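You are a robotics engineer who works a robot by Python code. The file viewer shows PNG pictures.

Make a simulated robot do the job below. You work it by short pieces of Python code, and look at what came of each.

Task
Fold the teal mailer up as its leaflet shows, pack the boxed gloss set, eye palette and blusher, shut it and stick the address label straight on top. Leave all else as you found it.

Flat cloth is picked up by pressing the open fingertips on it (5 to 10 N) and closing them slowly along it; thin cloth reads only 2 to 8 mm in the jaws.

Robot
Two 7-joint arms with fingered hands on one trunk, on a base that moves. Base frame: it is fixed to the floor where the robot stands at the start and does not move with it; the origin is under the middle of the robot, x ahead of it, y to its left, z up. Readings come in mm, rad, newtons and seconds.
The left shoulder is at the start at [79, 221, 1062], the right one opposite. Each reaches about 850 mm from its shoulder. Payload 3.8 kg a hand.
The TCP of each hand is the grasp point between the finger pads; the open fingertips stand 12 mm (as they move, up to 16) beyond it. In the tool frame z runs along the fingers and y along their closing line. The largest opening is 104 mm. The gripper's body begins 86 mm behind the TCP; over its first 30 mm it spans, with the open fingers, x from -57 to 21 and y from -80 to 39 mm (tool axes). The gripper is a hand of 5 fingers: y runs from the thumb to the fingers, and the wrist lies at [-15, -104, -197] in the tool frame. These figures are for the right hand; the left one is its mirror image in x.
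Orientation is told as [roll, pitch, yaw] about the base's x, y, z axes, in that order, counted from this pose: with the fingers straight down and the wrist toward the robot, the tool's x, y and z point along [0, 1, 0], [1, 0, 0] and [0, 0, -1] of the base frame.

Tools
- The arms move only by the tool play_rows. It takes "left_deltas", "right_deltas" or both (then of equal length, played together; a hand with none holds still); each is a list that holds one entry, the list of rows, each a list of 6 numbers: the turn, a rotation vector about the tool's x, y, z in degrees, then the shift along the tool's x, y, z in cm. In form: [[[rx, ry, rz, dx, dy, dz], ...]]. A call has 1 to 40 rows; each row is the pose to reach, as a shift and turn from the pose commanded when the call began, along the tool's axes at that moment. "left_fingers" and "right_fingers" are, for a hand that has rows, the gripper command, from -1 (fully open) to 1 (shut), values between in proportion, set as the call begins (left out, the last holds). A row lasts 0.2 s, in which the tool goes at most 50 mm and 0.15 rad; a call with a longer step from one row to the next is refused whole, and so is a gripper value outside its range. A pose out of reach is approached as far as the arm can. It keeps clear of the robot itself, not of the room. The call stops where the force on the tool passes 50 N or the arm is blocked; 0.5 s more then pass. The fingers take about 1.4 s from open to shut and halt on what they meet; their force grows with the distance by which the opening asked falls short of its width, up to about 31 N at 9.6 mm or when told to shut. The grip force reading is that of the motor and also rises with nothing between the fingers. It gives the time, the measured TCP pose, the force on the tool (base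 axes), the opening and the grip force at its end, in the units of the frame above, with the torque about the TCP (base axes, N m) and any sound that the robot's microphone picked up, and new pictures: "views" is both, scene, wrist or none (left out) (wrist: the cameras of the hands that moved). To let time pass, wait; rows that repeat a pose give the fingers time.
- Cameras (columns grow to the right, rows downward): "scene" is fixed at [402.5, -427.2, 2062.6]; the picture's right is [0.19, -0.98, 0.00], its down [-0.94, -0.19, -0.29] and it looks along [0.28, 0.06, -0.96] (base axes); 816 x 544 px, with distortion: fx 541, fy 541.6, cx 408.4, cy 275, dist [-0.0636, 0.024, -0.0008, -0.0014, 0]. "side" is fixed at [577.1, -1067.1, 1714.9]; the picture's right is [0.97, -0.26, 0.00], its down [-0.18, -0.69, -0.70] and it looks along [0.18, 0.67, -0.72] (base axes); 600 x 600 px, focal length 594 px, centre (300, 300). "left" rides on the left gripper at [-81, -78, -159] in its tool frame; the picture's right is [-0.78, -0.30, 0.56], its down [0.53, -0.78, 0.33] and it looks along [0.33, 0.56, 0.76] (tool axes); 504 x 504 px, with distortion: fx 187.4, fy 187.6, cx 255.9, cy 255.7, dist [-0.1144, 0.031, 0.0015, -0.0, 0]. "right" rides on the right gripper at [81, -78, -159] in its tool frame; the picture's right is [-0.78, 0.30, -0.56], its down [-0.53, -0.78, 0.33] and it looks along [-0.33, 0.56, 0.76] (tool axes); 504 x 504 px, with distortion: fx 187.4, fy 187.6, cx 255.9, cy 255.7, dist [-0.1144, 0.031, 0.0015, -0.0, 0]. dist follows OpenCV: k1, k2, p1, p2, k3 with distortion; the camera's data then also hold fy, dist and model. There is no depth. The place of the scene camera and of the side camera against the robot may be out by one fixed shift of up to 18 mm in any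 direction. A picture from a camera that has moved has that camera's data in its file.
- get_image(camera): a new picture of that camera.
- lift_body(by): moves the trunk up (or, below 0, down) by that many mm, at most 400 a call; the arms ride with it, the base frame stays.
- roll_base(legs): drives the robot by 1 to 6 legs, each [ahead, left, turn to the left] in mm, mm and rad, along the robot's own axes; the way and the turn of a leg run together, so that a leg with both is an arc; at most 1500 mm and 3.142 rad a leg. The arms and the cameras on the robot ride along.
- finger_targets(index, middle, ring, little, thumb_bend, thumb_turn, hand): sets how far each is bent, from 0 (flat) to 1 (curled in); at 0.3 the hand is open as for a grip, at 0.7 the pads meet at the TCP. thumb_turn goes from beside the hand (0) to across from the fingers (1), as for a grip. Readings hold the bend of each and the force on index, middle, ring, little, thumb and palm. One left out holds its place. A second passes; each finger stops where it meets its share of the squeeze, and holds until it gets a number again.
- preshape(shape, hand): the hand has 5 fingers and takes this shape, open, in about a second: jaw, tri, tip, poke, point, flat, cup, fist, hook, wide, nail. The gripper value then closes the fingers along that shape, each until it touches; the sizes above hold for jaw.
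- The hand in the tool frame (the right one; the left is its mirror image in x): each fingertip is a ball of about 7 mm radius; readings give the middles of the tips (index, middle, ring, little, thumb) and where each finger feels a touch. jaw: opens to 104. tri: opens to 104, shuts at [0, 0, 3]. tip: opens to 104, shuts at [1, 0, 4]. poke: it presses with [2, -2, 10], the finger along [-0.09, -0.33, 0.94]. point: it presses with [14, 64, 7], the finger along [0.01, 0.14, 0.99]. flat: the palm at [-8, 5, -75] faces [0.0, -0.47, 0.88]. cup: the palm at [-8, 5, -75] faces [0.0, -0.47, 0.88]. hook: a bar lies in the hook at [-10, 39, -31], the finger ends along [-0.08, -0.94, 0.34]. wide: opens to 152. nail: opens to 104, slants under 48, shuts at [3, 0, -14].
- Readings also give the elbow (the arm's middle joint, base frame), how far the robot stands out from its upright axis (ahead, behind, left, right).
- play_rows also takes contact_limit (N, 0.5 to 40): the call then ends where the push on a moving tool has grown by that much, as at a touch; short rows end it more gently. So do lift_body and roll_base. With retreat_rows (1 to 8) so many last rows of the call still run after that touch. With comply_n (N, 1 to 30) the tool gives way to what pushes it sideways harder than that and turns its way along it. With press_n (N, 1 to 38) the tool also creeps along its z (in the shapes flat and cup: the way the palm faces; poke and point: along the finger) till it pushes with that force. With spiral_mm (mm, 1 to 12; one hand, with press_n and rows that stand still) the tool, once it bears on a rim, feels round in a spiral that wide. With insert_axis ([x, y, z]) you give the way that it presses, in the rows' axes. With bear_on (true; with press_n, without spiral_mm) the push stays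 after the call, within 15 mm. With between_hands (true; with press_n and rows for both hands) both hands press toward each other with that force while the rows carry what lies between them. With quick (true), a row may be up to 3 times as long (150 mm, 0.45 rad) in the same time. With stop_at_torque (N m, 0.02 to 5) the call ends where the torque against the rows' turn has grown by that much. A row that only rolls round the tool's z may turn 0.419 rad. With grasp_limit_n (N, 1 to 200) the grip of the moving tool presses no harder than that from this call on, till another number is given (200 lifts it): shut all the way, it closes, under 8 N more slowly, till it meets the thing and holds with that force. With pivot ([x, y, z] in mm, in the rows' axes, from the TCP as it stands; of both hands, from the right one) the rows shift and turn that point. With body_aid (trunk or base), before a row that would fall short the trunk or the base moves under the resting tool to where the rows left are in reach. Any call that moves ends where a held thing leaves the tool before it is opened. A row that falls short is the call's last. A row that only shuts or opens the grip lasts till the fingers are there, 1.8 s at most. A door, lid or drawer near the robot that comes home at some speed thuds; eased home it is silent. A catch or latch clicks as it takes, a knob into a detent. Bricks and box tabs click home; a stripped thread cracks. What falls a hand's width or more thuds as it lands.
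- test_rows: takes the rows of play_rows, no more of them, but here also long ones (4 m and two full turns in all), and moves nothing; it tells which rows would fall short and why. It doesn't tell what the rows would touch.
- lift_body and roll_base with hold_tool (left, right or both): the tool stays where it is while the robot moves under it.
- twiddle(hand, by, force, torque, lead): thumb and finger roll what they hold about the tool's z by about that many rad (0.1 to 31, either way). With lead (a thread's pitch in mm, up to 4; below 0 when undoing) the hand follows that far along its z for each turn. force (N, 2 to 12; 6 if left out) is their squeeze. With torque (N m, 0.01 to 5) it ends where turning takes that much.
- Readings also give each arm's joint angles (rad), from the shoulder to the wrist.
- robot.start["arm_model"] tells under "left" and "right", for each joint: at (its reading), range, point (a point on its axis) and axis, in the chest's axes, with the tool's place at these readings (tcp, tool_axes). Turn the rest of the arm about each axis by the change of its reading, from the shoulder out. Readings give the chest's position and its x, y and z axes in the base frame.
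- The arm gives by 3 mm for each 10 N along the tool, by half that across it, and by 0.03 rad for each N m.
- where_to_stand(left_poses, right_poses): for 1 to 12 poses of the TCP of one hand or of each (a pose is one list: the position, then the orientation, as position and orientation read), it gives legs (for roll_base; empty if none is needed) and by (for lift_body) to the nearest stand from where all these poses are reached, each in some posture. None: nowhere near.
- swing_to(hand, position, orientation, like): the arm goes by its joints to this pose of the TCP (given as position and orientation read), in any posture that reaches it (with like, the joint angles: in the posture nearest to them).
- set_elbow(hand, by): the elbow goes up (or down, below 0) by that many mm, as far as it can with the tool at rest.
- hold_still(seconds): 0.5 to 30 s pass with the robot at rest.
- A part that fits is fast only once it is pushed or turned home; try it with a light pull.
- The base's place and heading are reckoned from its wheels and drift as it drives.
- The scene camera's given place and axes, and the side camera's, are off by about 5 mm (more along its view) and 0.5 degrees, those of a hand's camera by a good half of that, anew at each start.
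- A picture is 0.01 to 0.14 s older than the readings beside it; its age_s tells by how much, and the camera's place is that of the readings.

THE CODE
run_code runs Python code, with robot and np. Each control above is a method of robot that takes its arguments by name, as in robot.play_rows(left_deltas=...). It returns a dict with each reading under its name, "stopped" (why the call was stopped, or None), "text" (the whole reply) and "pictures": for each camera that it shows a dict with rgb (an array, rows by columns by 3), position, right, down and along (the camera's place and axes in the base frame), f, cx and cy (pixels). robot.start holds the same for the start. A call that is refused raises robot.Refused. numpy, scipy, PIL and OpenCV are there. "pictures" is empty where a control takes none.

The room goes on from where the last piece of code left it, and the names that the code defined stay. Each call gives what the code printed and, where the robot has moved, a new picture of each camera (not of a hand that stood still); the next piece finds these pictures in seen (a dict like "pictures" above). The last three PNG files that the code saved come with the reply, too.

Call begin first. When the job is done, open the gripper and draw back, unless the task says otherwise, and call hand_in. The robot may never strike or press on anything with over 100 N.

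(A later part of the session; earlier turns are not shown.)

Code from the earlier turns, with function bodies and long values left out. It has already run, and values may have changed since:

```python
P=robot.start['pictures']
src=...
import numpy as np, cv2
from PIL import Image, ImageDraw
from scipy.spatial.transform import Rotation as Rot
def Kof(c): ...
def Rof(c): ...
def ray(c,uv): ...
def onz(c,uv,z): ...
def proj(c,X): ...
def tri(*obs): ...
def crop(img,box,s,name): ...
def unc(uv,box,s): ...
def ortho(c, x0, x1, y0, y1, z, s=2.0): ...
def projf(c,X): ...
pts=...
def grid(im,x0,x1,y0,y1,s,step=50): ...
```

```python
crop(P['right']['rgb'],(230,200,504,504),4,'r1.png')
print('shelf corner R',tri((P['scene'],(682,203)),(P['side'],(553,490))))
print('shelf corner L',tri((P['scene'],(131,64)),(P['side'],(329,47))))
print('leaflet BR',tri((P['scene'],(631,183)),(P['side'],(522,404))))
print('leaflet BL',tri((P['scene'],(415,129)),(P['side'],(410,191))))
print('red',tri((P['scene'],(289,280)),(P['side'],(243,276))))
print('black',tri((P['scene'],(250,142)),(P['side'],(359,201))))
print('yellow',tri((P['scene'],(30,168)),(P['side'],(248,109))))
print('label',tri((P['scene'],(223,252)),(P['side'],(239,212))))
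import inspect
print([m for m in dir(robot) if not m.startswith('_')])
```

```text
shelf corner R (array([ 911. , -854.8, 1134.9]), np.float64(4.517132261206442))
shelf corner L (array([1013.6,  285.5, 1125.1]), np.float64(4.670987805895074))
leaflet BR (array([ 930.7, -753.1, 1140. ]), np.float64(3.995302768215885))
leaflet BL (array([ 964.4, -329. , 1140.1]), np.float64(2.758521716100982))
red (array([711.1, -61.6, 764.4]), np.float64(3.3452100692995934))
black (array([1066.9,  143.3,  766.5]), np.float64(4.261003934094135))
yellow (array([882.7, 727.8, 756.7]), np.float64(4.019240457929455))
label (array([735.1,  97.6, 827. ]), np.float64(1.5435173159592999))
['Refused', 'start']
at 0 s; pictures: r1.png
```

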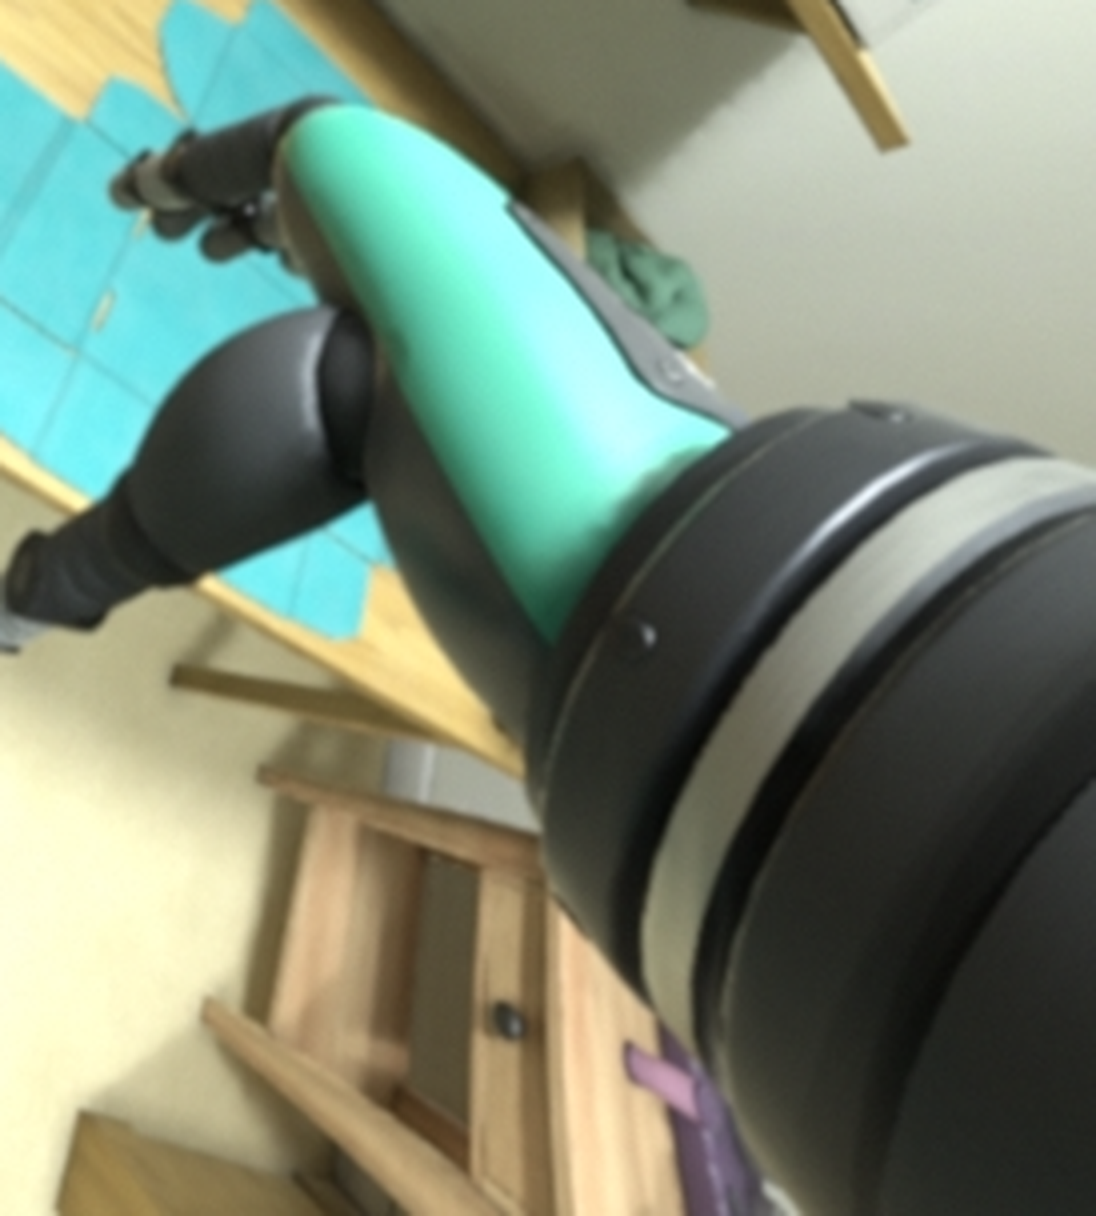

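```python
src = r'''
R0=np.array([[0,1,0],[1,0,0],[0,0,-1.]]).T
def RfromO(o): return Rot.from_euler('xyz',o).as_matrix()@R0
def OfromR(R): return Rot.from_matrix(R@R0.T).as_euler('xyz')
def Rx(d): return Rot.from_euler('x',d,degrees=True).as_matrix()
def Ry(d): return Rot.from_euler('y',d,degrees=True).as_matrix()
def Rz(d): return Rot.from_euler('z',d,degrees=True).as_matrix()
def unit(v): v=np.array(v,float); return v/np.linalg.norm(v)
ST={}
CMD={'left':None,'right':None}
def upd(r):
    for k,v in r.items():
        if k not in('pictures',): ST[k]=v
    return r
def meas(h): return np.array(ST[h+'_position'],float),RfromO(ST[h+'_orientation'])
def pose(h):
    return CMD[h] if CMD[h] is not None else meas(h)
def tips(h):
    p,R=meas(h); return p+np.array(ST[h+'_fingertips'])@R.T
def interp(a,b,step,astep,piv=None,n=None):
    # poses from a (excl) to b (incl); piv = tool point that goes on a straight line
    piv=np.zeros(3) if piv is None else np.array(piv,float)
    qa=a[0]+a[1]@piv; qb=b[0]+b[1]@piv
    rv=Rot.from_matrix(a[1].T@b[1]).as_rotvec()
    if n is None:
        n=max(1,int(np.ceil(max(np.linalg.norm(qb-qa),np.linalg.norm(b[0]-a[0]))/step-1e-6)),int(np.ceil(np.linalg.norm(rv)/astep-1e-6)))
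    out=[]
    for i in range(1,n+1):
        t=i/n; R=a[1]@Rot.from_rotvec(rv*t).as_matrix()
        out.append((qa+(qb-qa)*t-R@piv,R))
    return out
def path(h,wps,step=25,astep=0.1,piv=None):
    cur=pose(h); out=[]
    for w in wps:
        w=(np.array(w[0],float),cur[1] if w[1] is None else w[1])
        out+=interp(cur,w,step,astep,piv); cur=w
    return out
def rows(h,poses):
    p0,Rc=pose(h)
    return [[*map(float,np.degrees(Rot.from_matrix(Rc.T@R).as_rotvec())),*map(float,Rc.T@(p-p0)/10)] for p,R in poses]
def show(h=None):
    for k in ([h] if h else ['left','right']):
        print(k[0].upper(),'p',np.round(ST[k+'_position'],1),'o',np.round(np.degrees(ST[k+'_orientation']),1),'F',np.round(ST[k+'_wrist_force'],1),'open',ST[k+'_opening'],'ff',ST[k+'_finger forces'],'q',np.round(np.degrees(ST[k+'_joint angles'])).astype(int))
def play(L=None,R=None,quiet=False,**kw):
    n=max(len(L or []),len(R or []))
    if L: L=L+[L[-1]]*(n-len(L))
    if R: R=R+[R[-1]]*(n-len(R))
    r=None
    for i in range(0,n,40):
        a=dict(kw)
        if L: a['left_deltas']=[rows('left',L[i:i+40])]
        if R: a['right_deltas']=[rows('right',R[i:i+40])]
        r=upd(robot.play_rows(**a))
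        for h,PP in (('left',L),('right',R)):
            if PP:
                tgt=PP[i:i+40][-1]; m=meas(h)
                err=np.linalg.norm(m[0]-tgt[0]); aerr=np.linalg.norm(Rot.from_matrix(m[1].T@tgt[1]).as_rotvec())
                F=np.linalg.norm(ST[h+'_wrist_force'])
                loaded=F>2.5
                ok=(r['stopped'] is None and 'press_n' not in kw and 'comply_n' not in kw and loaded and err<1.5+0.5*F and aerr<0.08)
                CMD[h]=tgt if ok else None
                if not quiet and (err>4 or aerr>0.04): print('  off',h,round(err,1),'mm',round(np.degrees(aerr),1),'deg')
        if r['stopped']:
            if not quiet: print('  STOPPED:',r['stopped'])
            break
    extra=[l for l in r['text'].split('\n') if ('sound' in l.lower() or 'short' in l.lower() or 'hear' in l.lower())]
    if extra: print('  ',extra)
    return r
def go(h,*wps,step=25,astep=0.1,piv=None,**kw):
    pp=path(h,wps,step,astep,piv)
    return play(**{'L' if h=='left' else 'R':pp},**kw)
def shape(h,s):
    r=upd(robot.preshape(shape=s,hand=h)); return r
def fing(h,**kw):
    return upd(robot.finger_targets(hand=h,**kw))
def grip(h,v,n=3,**kw):
    return play(**{'L' if h=='left' else 'R':[pose(h)]*n},**{h+'_fingers':v},**kw)
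def img(c):
    r=robot.get_image(camera=c); return r['pictures'][c]
'''
open('lib2.py','w').write(src); exec(src)
upd(robot.start)
r=upd(robot.roll_base(legs=[[0,-445,0],[0,0,-0.07]]))
print(r['text'])
```

```text
clock: 3.3
left_position: [489.8, -355.9, 967.7]
left_orientation: [0.003, 0.002, -0.065]
left_wrist_force: [0.9, 0.4, 0.7]
left_ft_torque: [0.0, 0.01, 0.0]
left_opening: 103.6
left_gripper_force: 0.0
left_shape: jaw
left_bend: [0.3, 0.3, 0.3, 0.3, 0.3, 0.97]
left_finger forces: [0.0, 0.1, 0.1, 0.0, 0.0, 0.1]
left_fingertips: [[-5.9, 58.0, 2.7], [10.8, 59.0, 4.5], [27.8, 61.0, -0.1], [42.7, 57.2, -19.1], [-0.1, -58.7, 1.7]]
left_joint angles: [1.283, 0.642, -0.663, 2.236, 0.836, -2.011, 0.991]
left_elbow: [328.0, -84.7, 957.1]
right_position: [402.4, -757.8, 1019.9]
right_orientation: [0.002, 0.0, -0.065]
right_wrist_force: [0.1, 0.2, 0.1]
right_ft_torque: [0.05, -0.03, 0.02]
right_opening: 103.8
right_gripper_force: 0.0
right_shape: jaw
right_bend: [0.3, 0.3, 0.3, 0.3, 0.3, 0.97]
right_finger forces: [0.1, 0.0, 0.1, 0.0, 0.0, 0.0]
right_fingertips: [[5.8, 58.5, 3.5], [-11.0, 58.9, 4.1], [-28.4, 59.0, 0.4], [-43.4, 57.2, -18.8], [-0.2, -59.4, 1.7]]
right_joint angles: [0.752, 1.866, -0.009, 2.36, 1.676, -1.258, 0.792]
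right_elbow: [34.3, -947.1, 1152.3]
trunk travel left (down, up): [-150.0, 306.0]
robot x, y, heading: [2.9, -442.3, -0.062]
stands out: [557.0, 326.0, 452.0, 579.0]
chest position: [42.7, -449.5, 1071.6]
chest axes: [[0.9681, -0.0626, -0.2426], [0.065, 0.9979, 0.0019], [0.242, -0.0176, 0.9701]]
at 3 s; pictures: scene, right, left, side
```

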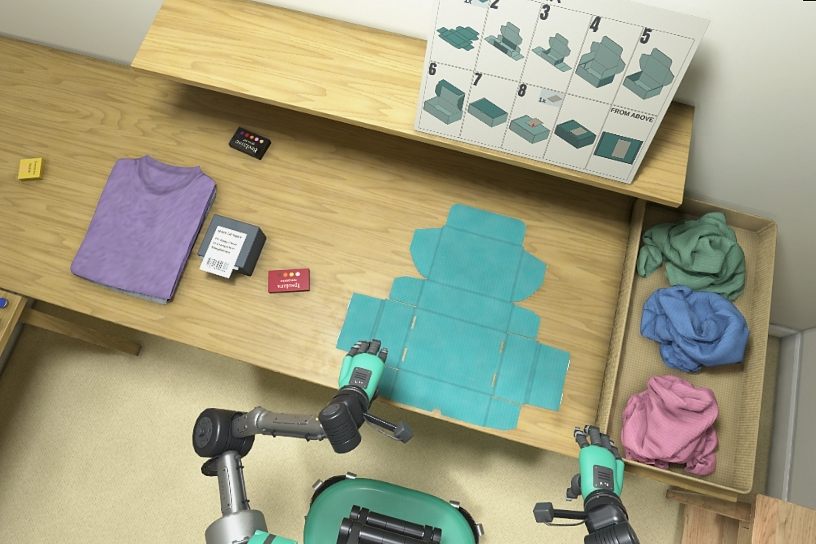

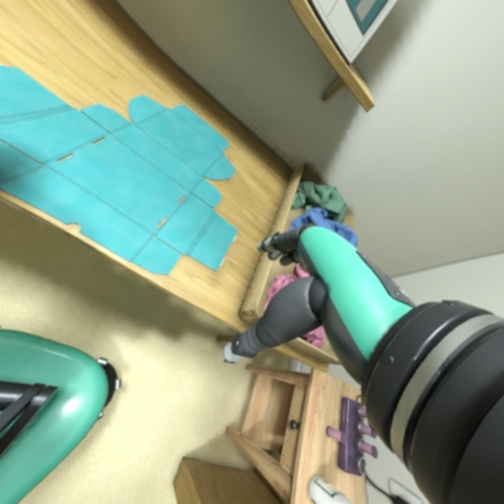

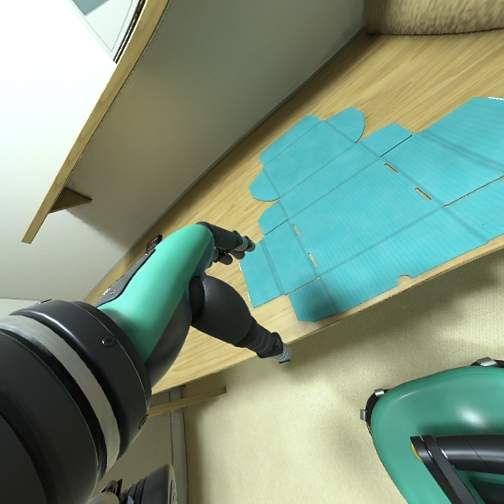

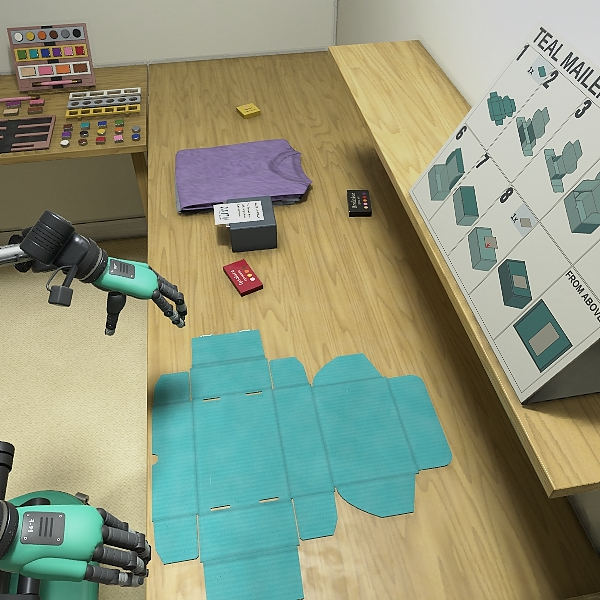

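```python
r=upd(robot.lift_body(by=80)); CMD={'left':None,'right':None}
go('right',([520,-640,1080],Rx(20)@R0))
show()
ims=[];SH={}
for s in ['jaw','poke','point','flat','hook','nail','tip','wide','cup','fist']:
    r=shape('right',s); SH[s]=(r['right_bend'],r['right_fingertips'],r['right_opening'])
    print(s,*SH[s])
    a=img('side'); b=img('right')
    u=proj(a,meas('right')[0]+meas('right')[1]@np.array([0,0,-50]))[0].astype(int)
    A=Image.fromarray(a['rgb']).crop((u[0]-110,u[1]-90,u[0]+110,u[1]+90)).resize((440,360),Image.LANCZOS)
    B=Image.fromarray(b['rgb']).crop((190,190,410,370)).resize((440,360),Image.LANCZOS)
    ims.append((A,B))
for j in range(2):
    W=Image.new('RGB',(440*4,360*3))
    for i,(A,B) in enumerate(ims[j*6:j*6+6]):
        W.paste(A,((i%2)*880,(i//2)*360));W.paste(B,((i%2)*880+440,(i//2)*360))
    W.save(f'sh{j}.png')
```

```text
L p [ 491.1 -353.8 1048.8] o [ 0.   0.2 -3.7] F [-0.3  0.2 -0.2] open 103.6 ff [0.0, 0.0, 0.0, 0.0, 0.1, 0.0] q [  63   31  -34  122   40 -115   49]
R p [ 520.4 -641.3 1078.6] o [19.9  0.3  0.1] F [-0.4  0.8 -0.1] open 103.6 ff [0.0, 0.0, 0.0, 0.0, 0.1, 0.0] q [-21 129  35 112 109 -38  49]
jaw [0.3, 0.3, 0.3, 0.3, 0.3, 0.97] [[5.8, 58.5, 3.5], [-11.0, 58.9, 4.1], [-28.4, 59.0, 0.4], [-43.4, 57.2, -18.8], [-0.2, -59.4, 1.7]] 103.6
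poke [0.66, 0.92, 0.92, 0.92, 1.0, 0.92] [[0.7, 5.7, 5.6], [-9.2, -2.9, -44.5], [-25.0, -7.3, -49.6], [-37.0, -8.0, -55.7], [12.0, 1.7, -37.1]] 0.0
point [0.26, 0.96, 0.97, 0.96, 1.0, 0.58] [[14.2, 63.2, 1.5], [-8.8, -8.4, -52.7], [-24.9, -10.9, -58.0], [-37.4, -11.0, -62.3], [18.6, 33.6, -27.8]] 0.0
flat [0.04, 0.03, 0.05, 0.16, 0.32, 0.05] [[12.0, 91.1, -18.4], [-11.0, 101.9, -15.0], [-31.7, 92.9, -19.3], [-56.1, 65.5, -26.0], [42.2, 55.8, -47.3]] 0.0
hook [0.59, 0.51, 0.54, 0.62, 0.76, 0.16] [[7.3, 34.7, -16.7], [-10.5, 39.8, -8.9], [-29.7, 34.2, -13.7], [-46.9, 26.4, -28.1], [48.9, 48.1, -42.1]] 40.1
nail [0.31, 0.91, 0.92, 0.93, 0.32, 0.93] [[0.4, 58.0, 2.9], [-9.8, -1.8, -43.6], [-24.9, -6.0, -50.7], [-36.9, -8.8, -57.3], [6.2, -55.7, 3.4]] 94.0
tip [0.32, 0.93, 0.95, 0.96, 0.34, 0.97] [[0.1, 57.9, 1.4], [-8.1, -3.8, -46.4], [-25.0, -6.5, -55.5], [-36.9, -8.0, -61.4], [-0.7, -58.9, 2.1]] 90.5
wide [0.14, 0.2, 0.17, 0.14, 0.0, 1.0] [[5.9, 82.0, -13.5], [-9.4, 76.0, -10.8], [-28.3, 78.9, -14.2], [-46.6, 69.0, -28.3], [-0.1, -84.0, -14.2]] 149.7
cup [0.0, 0.0, 0.0, 0.0, 0.32, 0.32] [[18.8, 97.9, -28.3], [-10.1, 106.9, -22.2], [-39.0, 100.7, -26.5], [-60.5, 75.6, -38.4], [58.1, 35.8, -31.8]] 58.7
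fist [0.99, 0.97, 0.96, 0.95, 0.87, 0.66] [[5.8, -6.2, -57.5], [-9.7, -8.0, -53.5], [-24.7, -11.3, -57.3], [-37.9, -11.4, -59.7], [20.4, 21.2, -20.1]] 0.0
at 21 s; pictures: scene, right, left, side, sh0.png, sh1.png
```

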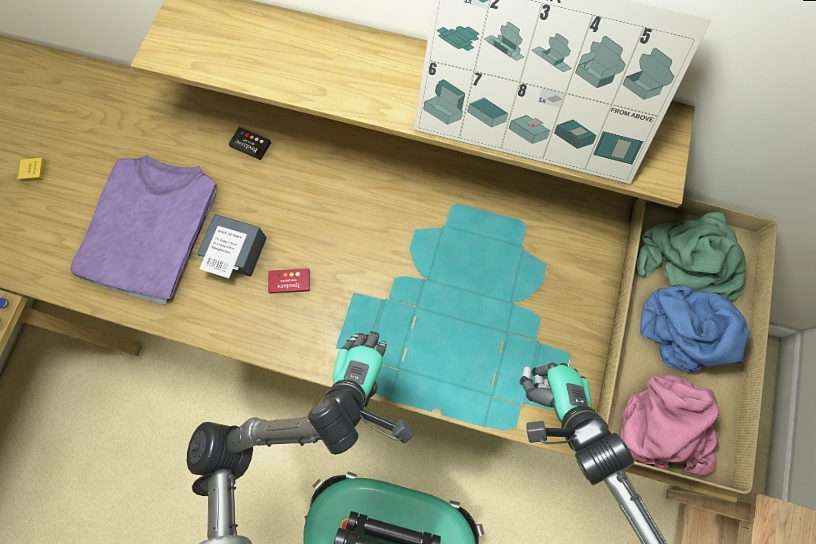

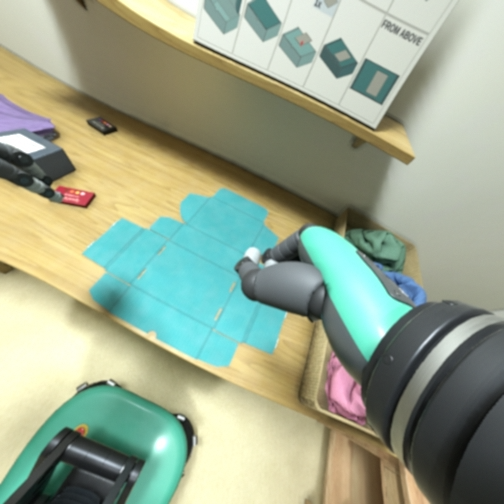

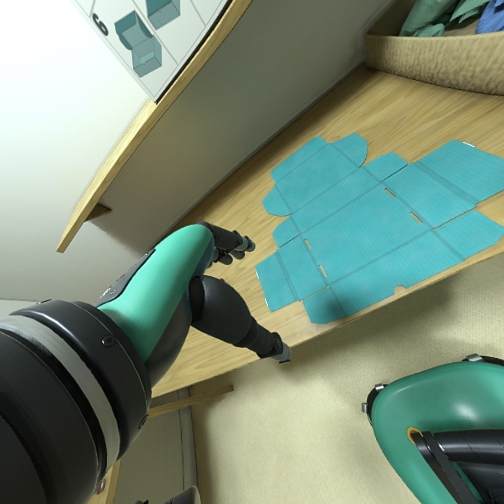

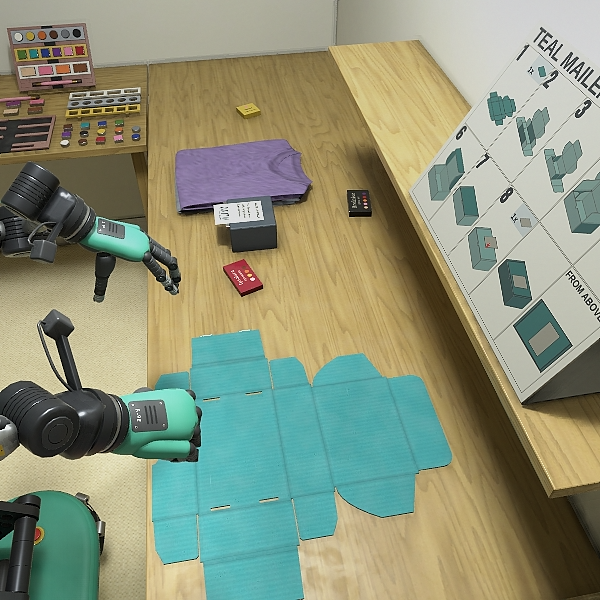

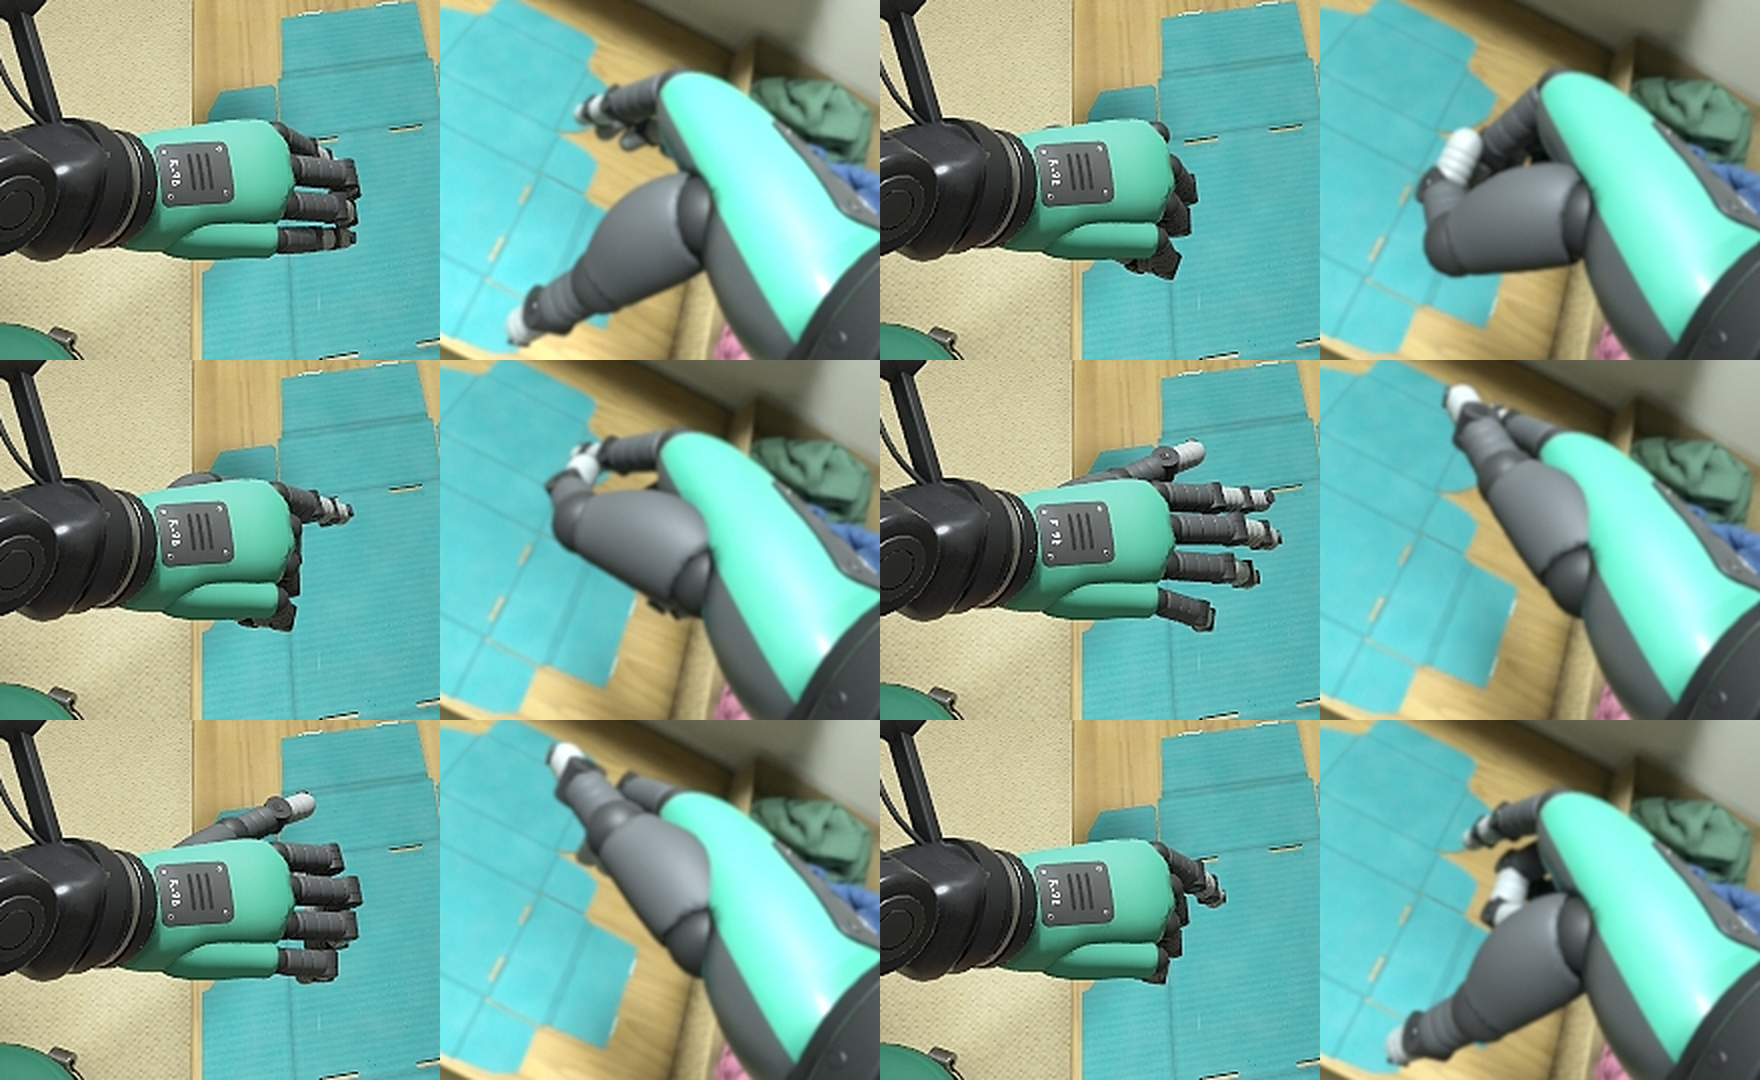

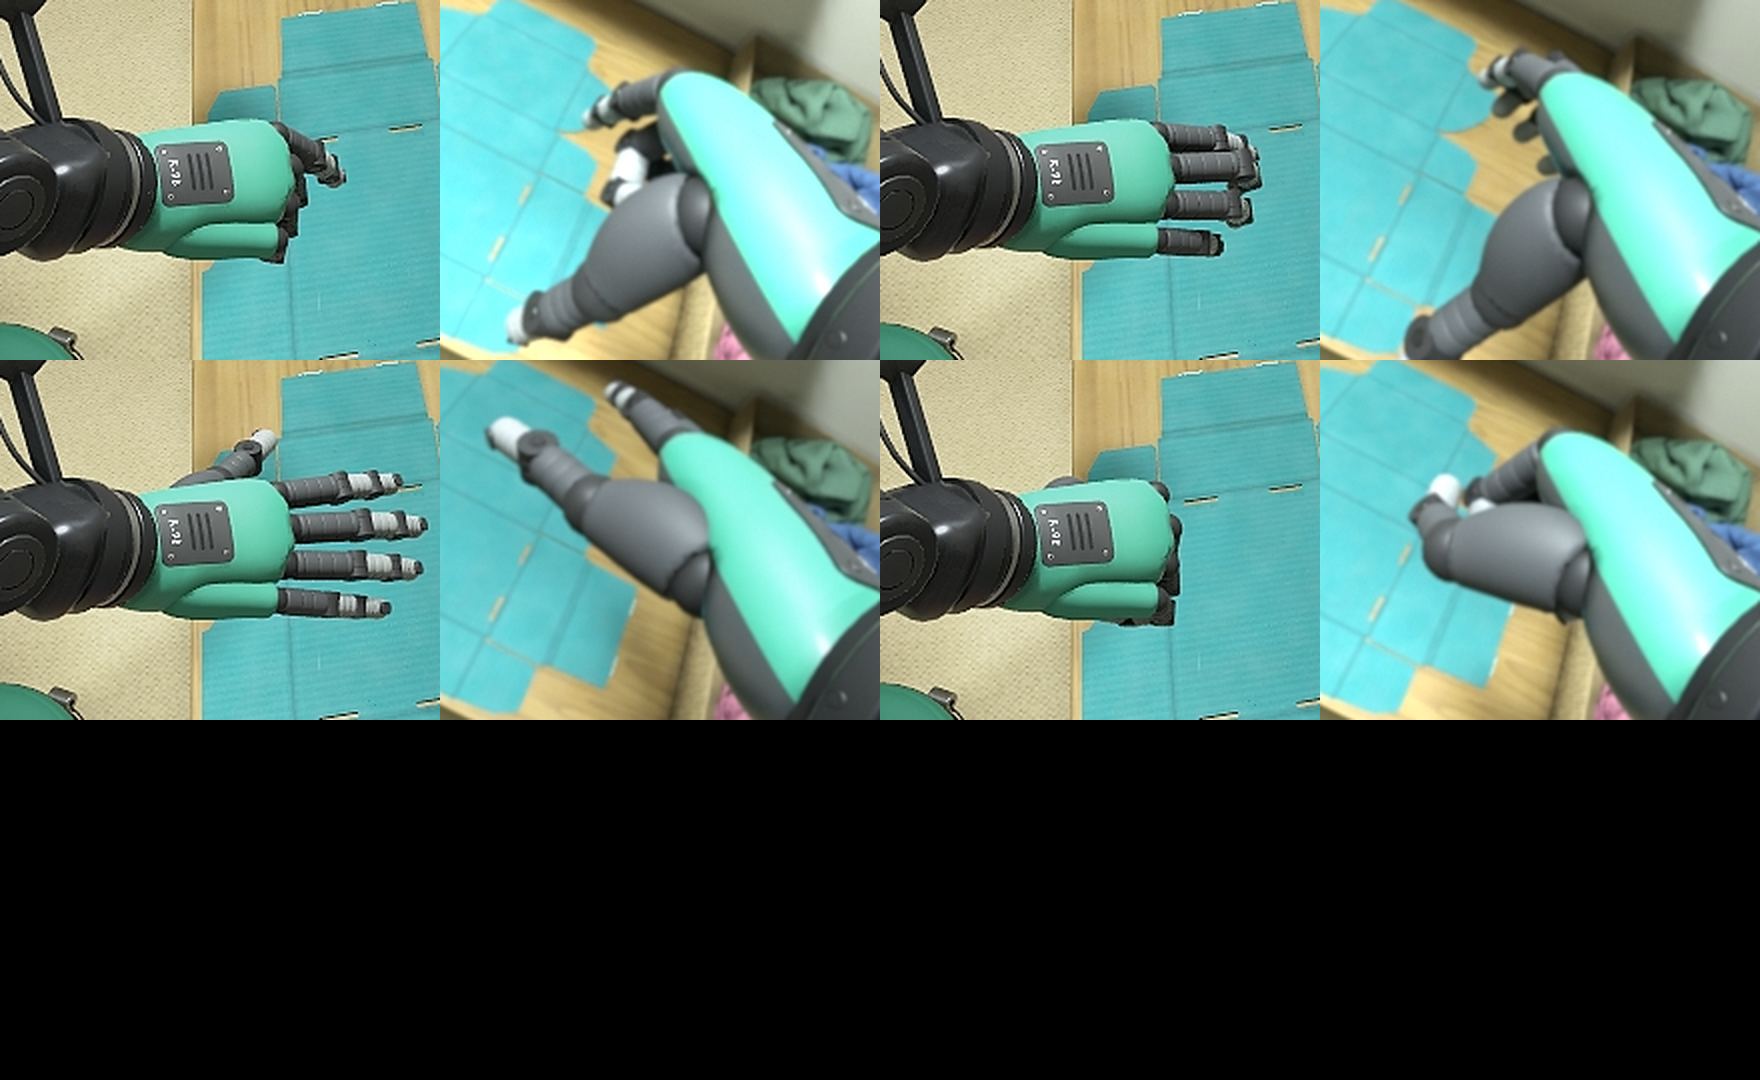

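```python
shape('right','jaw')
go('right',([430,-760,1080],R0))
cs=P['side']
p=np.array([560,-480,1050.]); v=unit(p+np.array([0,40,30])-cs['position'])
yv=unit(np.array([1,0,0])-v*v[0]); Rl=np.array([v,yv,np.cross(v,yv)]).T
go('left',(p,Rl)); show()
ims=[]
def prof():
    a=img('side'); p,R=meas('left')
    s=2.0; ys=np.arange(-140,130,1/s); zs=np.arange(-200,40,1/s)
    Z,Y=np.meshgrid(zs,ys,indexing='ij')
    Pw=p+np.stack([np.full(Y.size,-8.),Y.ravel(),Z.ravel()],1)@R.T
    uv=projf(a,Pw).reshape(len(zs),len(ys),2).astype(np.float32)
    im=Image.fromarray(cv2.remap(a['rgb'],uv[...,0],uv[...,1],cv2.INTER_CUBIC)); d=ImageDraw.Draw(im)
    for y in range(-100,130,50):
        for z in range(-150,40,50):
            c=(y+140)*s;rr=(z+200)*s; d.line([(c-3,rr),(c+3,rr)],fill='red');d.line([(c,rr-3),(c,rr+3)],fill='red')
    for t in np.array(ST['left_fingertips'])[[0,4]]:
        c=(t[1]+140)*s;rr=(t[2]+200)*s; d.ellipse([c-14,rr-14,c+14,rr+14],outline='yellow')
    return im
ims.append(prof()); grip('left',1,8,quiet=True); print(ST['left_fingertips']); ims.append(prof())
for s in ['point','poke','nail']:
    shape('left',s); 
    if s=='nail':
        grip('left',0.5,8,quiet=True); print(ST['left_fingertips'],ST['left_opening'])
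    ims.append(prof())
shape('left','flat'); ims.append(prof())
W=Image.new('RGB',(540*3,480*2))
for i,A in enumerate(ims): W.paste(A,((i%3)*540,(i//3)*480))
W.save('prof.png')
shape('right','jaw')
fing('right',thumb_turn=0.0,thumb_bend=0.2)
FB={}
for b in np.arange(0,1.01,0.1):
    r=fing('right',index=b,middle=b,ring=b,little=b); FB[round(b,1)]=r['right_fingertips']; print(round(b,1),r['right_fingertips'])
```

```text
L p [ 559.3 -479.3 1048.9] o [-45.3   0.7   0.7] F [ 0.1 -0.3 -1. ] open 103.6 ff [0.1, 0.0, 0.0, 0.0, 0.1, 0.0] q [ 51  21 -28 111  43 -78  66]
R p [ 430.3 -760.8 1080.4] o [ 0.1 -0.1 -0.3] F [0.1 0.5 0. ] open 97.5 ff [0.0, 0.0, 0.0, 0.1, 0.0, 0.0] q [ 10 108  15 127  92 -63  41]
[[-6.9, 3.9, 4.0], [8.8, 1.0, 3.0], [27.3, 3.3, 1.0], [42.3, 6.4, -12.1], [-0.7, 0.8, 0.0]]
[[-1.9, 19.7, -13.1], [9.0, -4.5, -47.3], [24.7, -6.7, -54.6], [36.2, -8.1, -62.0], [-1.9, -21.3, -15.1]] 26.1
0.0 [[9.9, 76.1, -6.6], [-11.6, 101.3, -15.2], [-33.4, 97.7, -24.5], [-50.7, 70.4, -28.8], [105.5, -43.4, -69.8]]
0.1 [[10.1, 84.3, -11.9], [-11.0, 93.3, -8.2], [-30.8, 86.5, -13.2], [-49.7, 70.2, -29.3], [107.5, -36.0, -84.4]]
0.2 [[8.2, 72.9, -4.0], [-11.2, 76.9, -0.8], [-29.0, 73.3, -4.8], [-45.7, 63.7, -24.4], [107.5, -36.0, -84.4]]
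0.3 [[5.0, 59.4, 2.1], [-11.3, 58.1, 3.8], [-26.5, 58.3, 0.2], [-44.0, 57.1, -18.9], [107.5, -36.0, -84.4]]
0.4 [[5.0, 59.4, 2.1], [-10.9, 45.8, 4.5], [-26.7, 47.1, -0.2], [-43.2, 45.6, -14.0], [107.5, -36.0, -84.4]]
0.5 [[5.2, 32.9, 3.5], [-11.9, 33.3, 4.1], [-26.9, 34.9, -0.1], [-45.0, 41.7, -12.4], [107.5, -36.0, -84.4]]
0.6 [[5.6, 20.0, 4.4], [-11.0, 19.0, 4.6], [-26.6, 20.1, 0.5], [-41.9, 25.8, -11.9], [107.5, -36.0, -84.4]]
0.7 [[7.0, 7.8, 3.6], [-11.3, 7.5, 4.0], [-28.0, 7.2, 0.5], [-41.4, 12.0, -12.1], [107.5, -36.0, -84.4]]
0.8 [[4.8, -9.5, -11.1], [-9.9, -10.2, -15.6], [-24.9, -10.5, -19.9], [-40.9, -2.8, -19.0], [107.5, -36.0, -84.4]]
0.9 [[3.9, -17.3, -34.0], [-8.6, -14.0, -39.5], [-23.6, -17.5, -44.4], [-32.9, -14.7, -37.6], [107.5, -36.0, -84.4]]
1.0 [[5.4, -8.9, -53.7], [-9.2, -7.4, -58.4], [-24.6, -9.0, -63.3], [-28.6, -16.2, -55.2], [107.5, -36.0, -84.4]]
at 61 s; pictures: scene, right, left, side, prof.png
```

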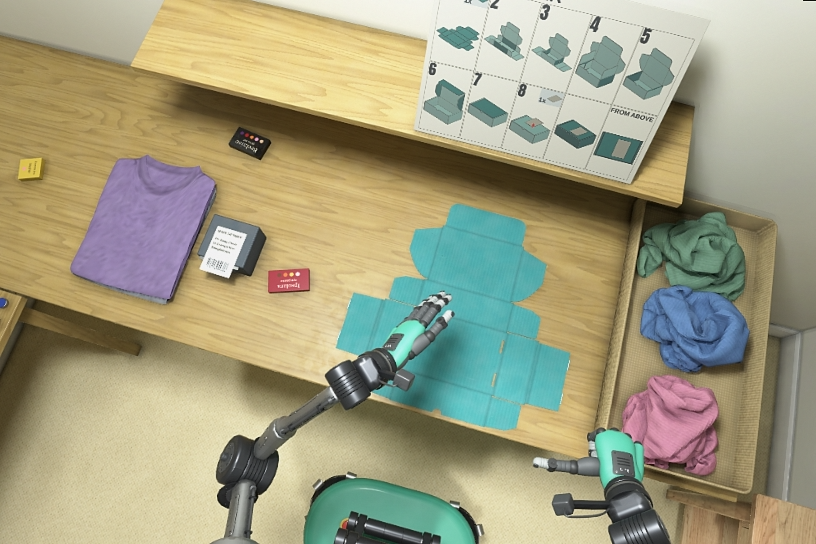

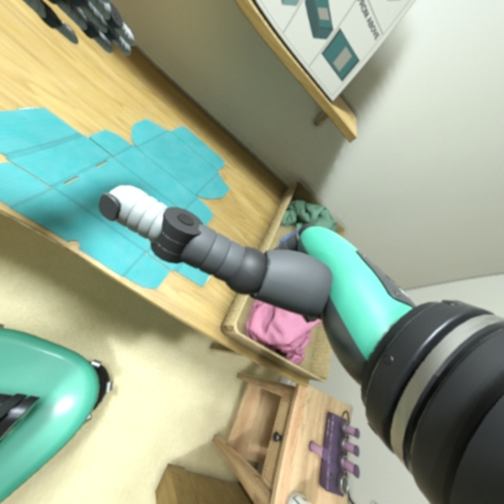

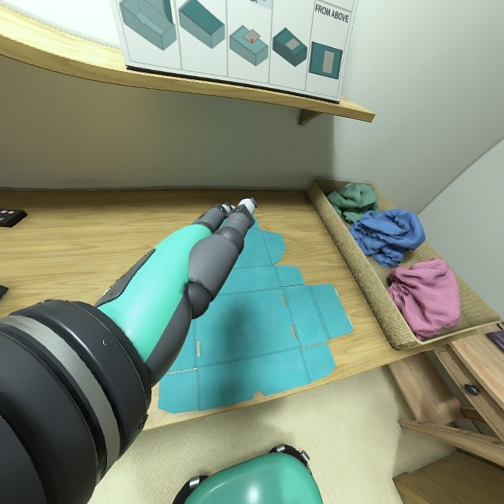

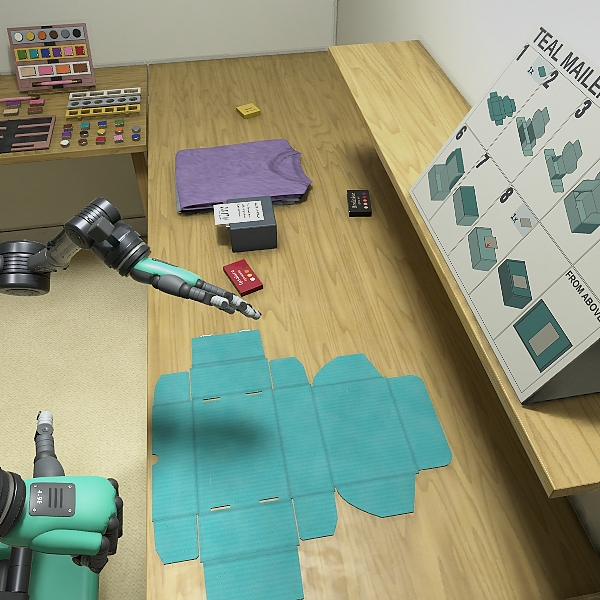

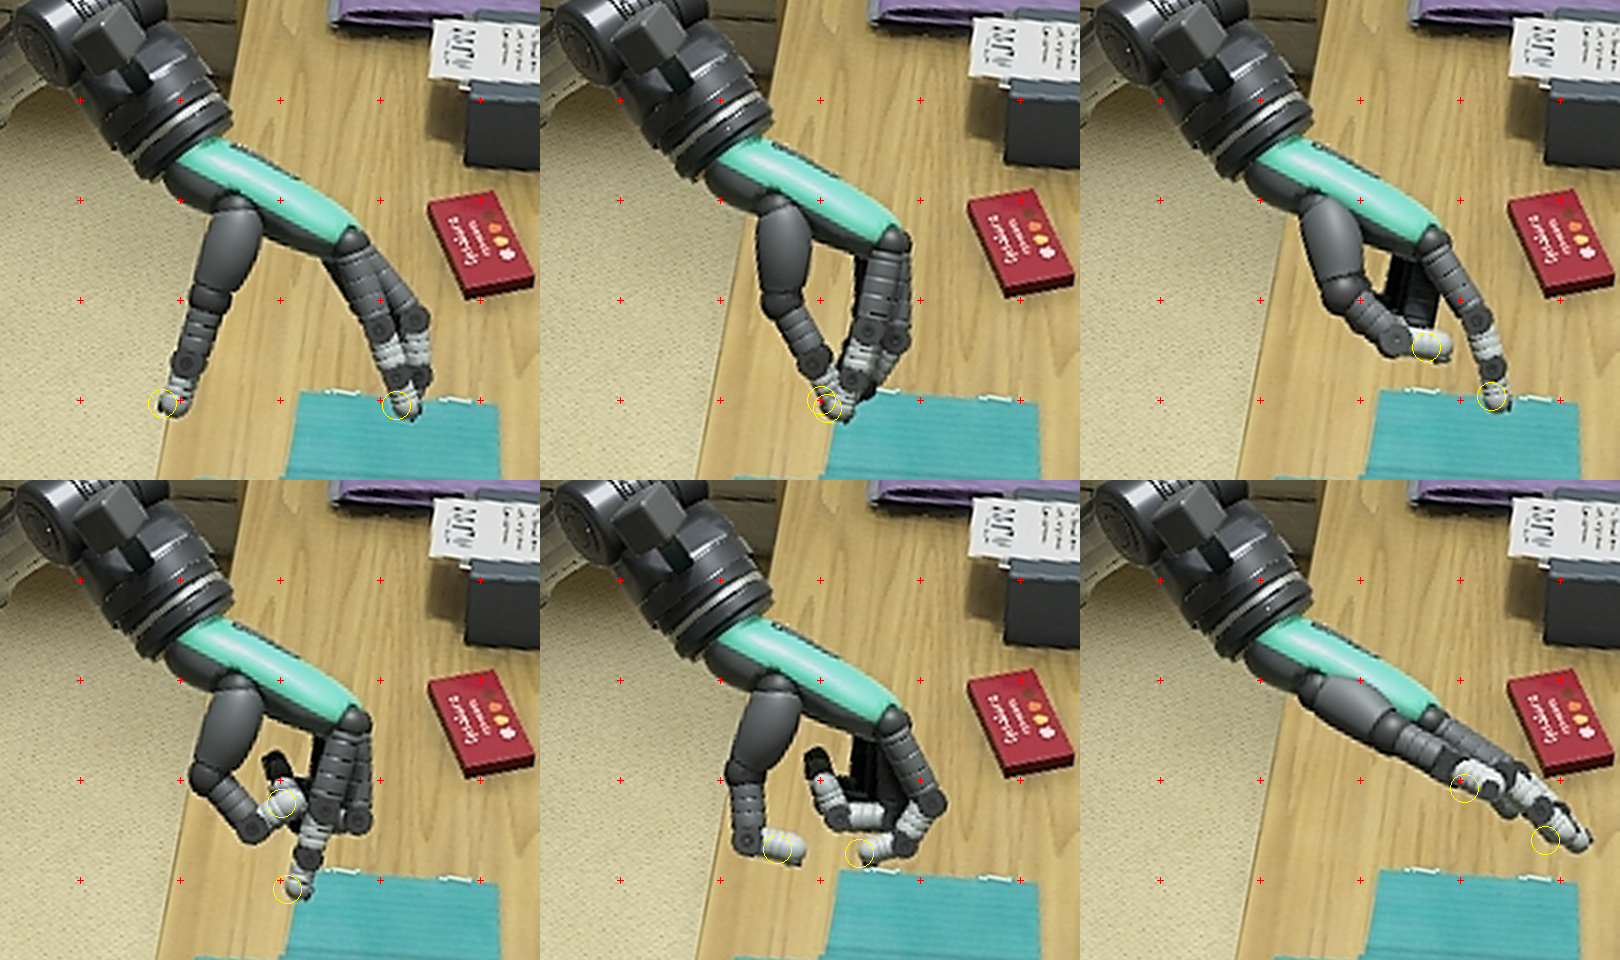

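```python
shape('left','poke'); shape('right','poke')
VIEWS=[]
def view(h):
    c=img(h); VIEWS.append((h,c,meas(h)))
def touch(h,dz=-40,lim=2.0,d=None):
    p,R=pose(h); v=np.array([0,0,dz]) if d is None else np.array(d,float)
    r=go(h,(p+v,R),step=2.0,contact_limit=lim,quiet=True)
    return r
for p,R in [([560,-420,950],Rx(-30)@R0),([620,-380,900],Rz(-40)@Rx(-15)@R0),([520,-330,900],R0),([640,-300,880],Rz(-70)@R0)]:
    go('left',(p,R)); view('left')
TT=[]
for xy in [(520,-230),(760,-250)]:
    go('left',([*xy,880],Rz(-20)@R0),([*xy,790],None)); r=touch('left'); print(r['stopped'],tips('left')[0],ST['left_wrist_force'],ST['left_fingertips'][0]); TT.append(tips('left')[0])
    if xy[0]==520: TV=[(img('scene'),img('side'),tips('left')[0])]
    else: TV.append((img('scene'),img('side'),tips('left')[0]))
    go('left',([*xy,860],None))
go('left',([480,-150,950],R0))
for p,R in [([560,-600,980],Rx(30)@R0),([620,-620,900],Rz(40)@Rx(15)@R0),([520,-660,900],R0),([640,-690,900],Rz(70)@R0)]:
    go('right',(p,R)); view('right')
for xy in [(490,-730),(740,-740),(620,-495)]:
    go('right',([*xy,900],Rz(20)@R0),([*xy,790],None)); r=touch('right'); print(r['stopped'],tips('right')[0],ST['right_wrist_force'],ST['right_fingertips'][0]); TT.append(tips('right')[0])
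    TV.append((img('scene'),img('side'),tips('right')[0]))
    go('right',([*xy,900],None))
show()
```

```text
stopped in row 2 (left hand): the force on the tool changed by as much as was asked; the commanded pose now lies on the row's line, as far along as the tool got [ 518.6 -231.5  788.8] [-1.1, -1.0, 0.1] [-1.9, -0.4, 1.9]
  off left 4.3 mm 0.5 deg
   ['left hand out of reach, approached as far as the arm can: row 1 (row 1: the arm is stretched; short by 3.0 mm and 0.0 rad)']
None [ 757.2 -247.5  789.4] [-0.4, -0.4, 0.6] [-1.9, -0.4, 1.9]
  off right 6.6 mm 1.1 deg
   ['right hand out of reach, approached as far as the arm can: row 8 (row 8: joint 1, 2 at its end (1 is at the shoulder); short by 4.0 mm and 0.017 rad)']
  off right 16.0 mm 8.5 deg
   ['right hand out of reach, approached as far as the arm can: row 12 (row 12: joint 1, 2 at its end (1 is at the shoulder); short by 6.0 mm and 0.052 rad)']
stopped in row 3 (right hand): the force on the tool changed by as much as was asked; the commanded pose now lies on the row's line, as far along as the tool got [ 491.9 -729.8  788.8] [0.0, 0.4, 1.7] [2.1, -0.4, 2.3]
  off right 125.6 mm 0.1 deg
   ['right hand out of reach, approached as far as the arm can: row 9 (row 9: joint 1, 2 at its end (1 is at the shoulder); short by 10.0 mm and 0.0 rad)']
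   ['right hand out of reach, approached as far as the arm can: row 4 (row 4: joint 1, 2 at its end (1 is at the shoulder); short by 3.0 mm and 0.0 rad)']
None [ 680.6 -735.7  892.4] [-0.3, 0.2, -0.1] [2.1, -0.4, 2.3]
  off right 58.5 mm 0.0 deg
   ['right hand out of reach, approached as far as the arm can: row 1 (row 1: joint 1, 2 at its end (1 is at the shoulder); short by 20.0 mm and 0.0 rad)']
  off right 200.4 mm 0.5 deg
   ['right hand out of reach, approached as far as the arm can: row 4 (row 4: joint 1, 2 at its end (1 is at the shoulder); short by 10.0 mm and 0.0 rad)']
   ['right hand out of reach, approached as far as the arm can: row 7 (row 7: joint 1, 2 at its end (1 is at the shoulder); short by 4.0 mm and 0.0 rad)']
None [ 656.8 -658.4  883.4] [0.2, 0.5, -0.5] [2.1, -0.4, 2.3]
  off right 158.1 mm 0.5 deg
   ['right hand out of reach, approached as far as the arm can: row 1 (row 1: joint 1, 2 at its end (1 is at the shoulder); short by 12.0 mm and 0.0 rad)']
L p [ 479.2 -150.7  949.6] o [ 0.2 -0.3 -0.1] F [ 0.2 -0.9 -0.7] open 0.2 ff [0.1, 0.0, 0.0, 0.0, 0.1, 0.0] q [ 11  62   6 129  50 -83  34]
R p [ 653.3 -649.1  887.7] o [-0.3 -0.9 19.9] F [ 0.3 -0.2  0.1] open 0.0 ff [0.1, 0.1, 0.0, 0.0, 0.0, 0.1] q [-67 147  52  75  99 -29  19]
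at 111 s; pictures: scene, right, left, side
```

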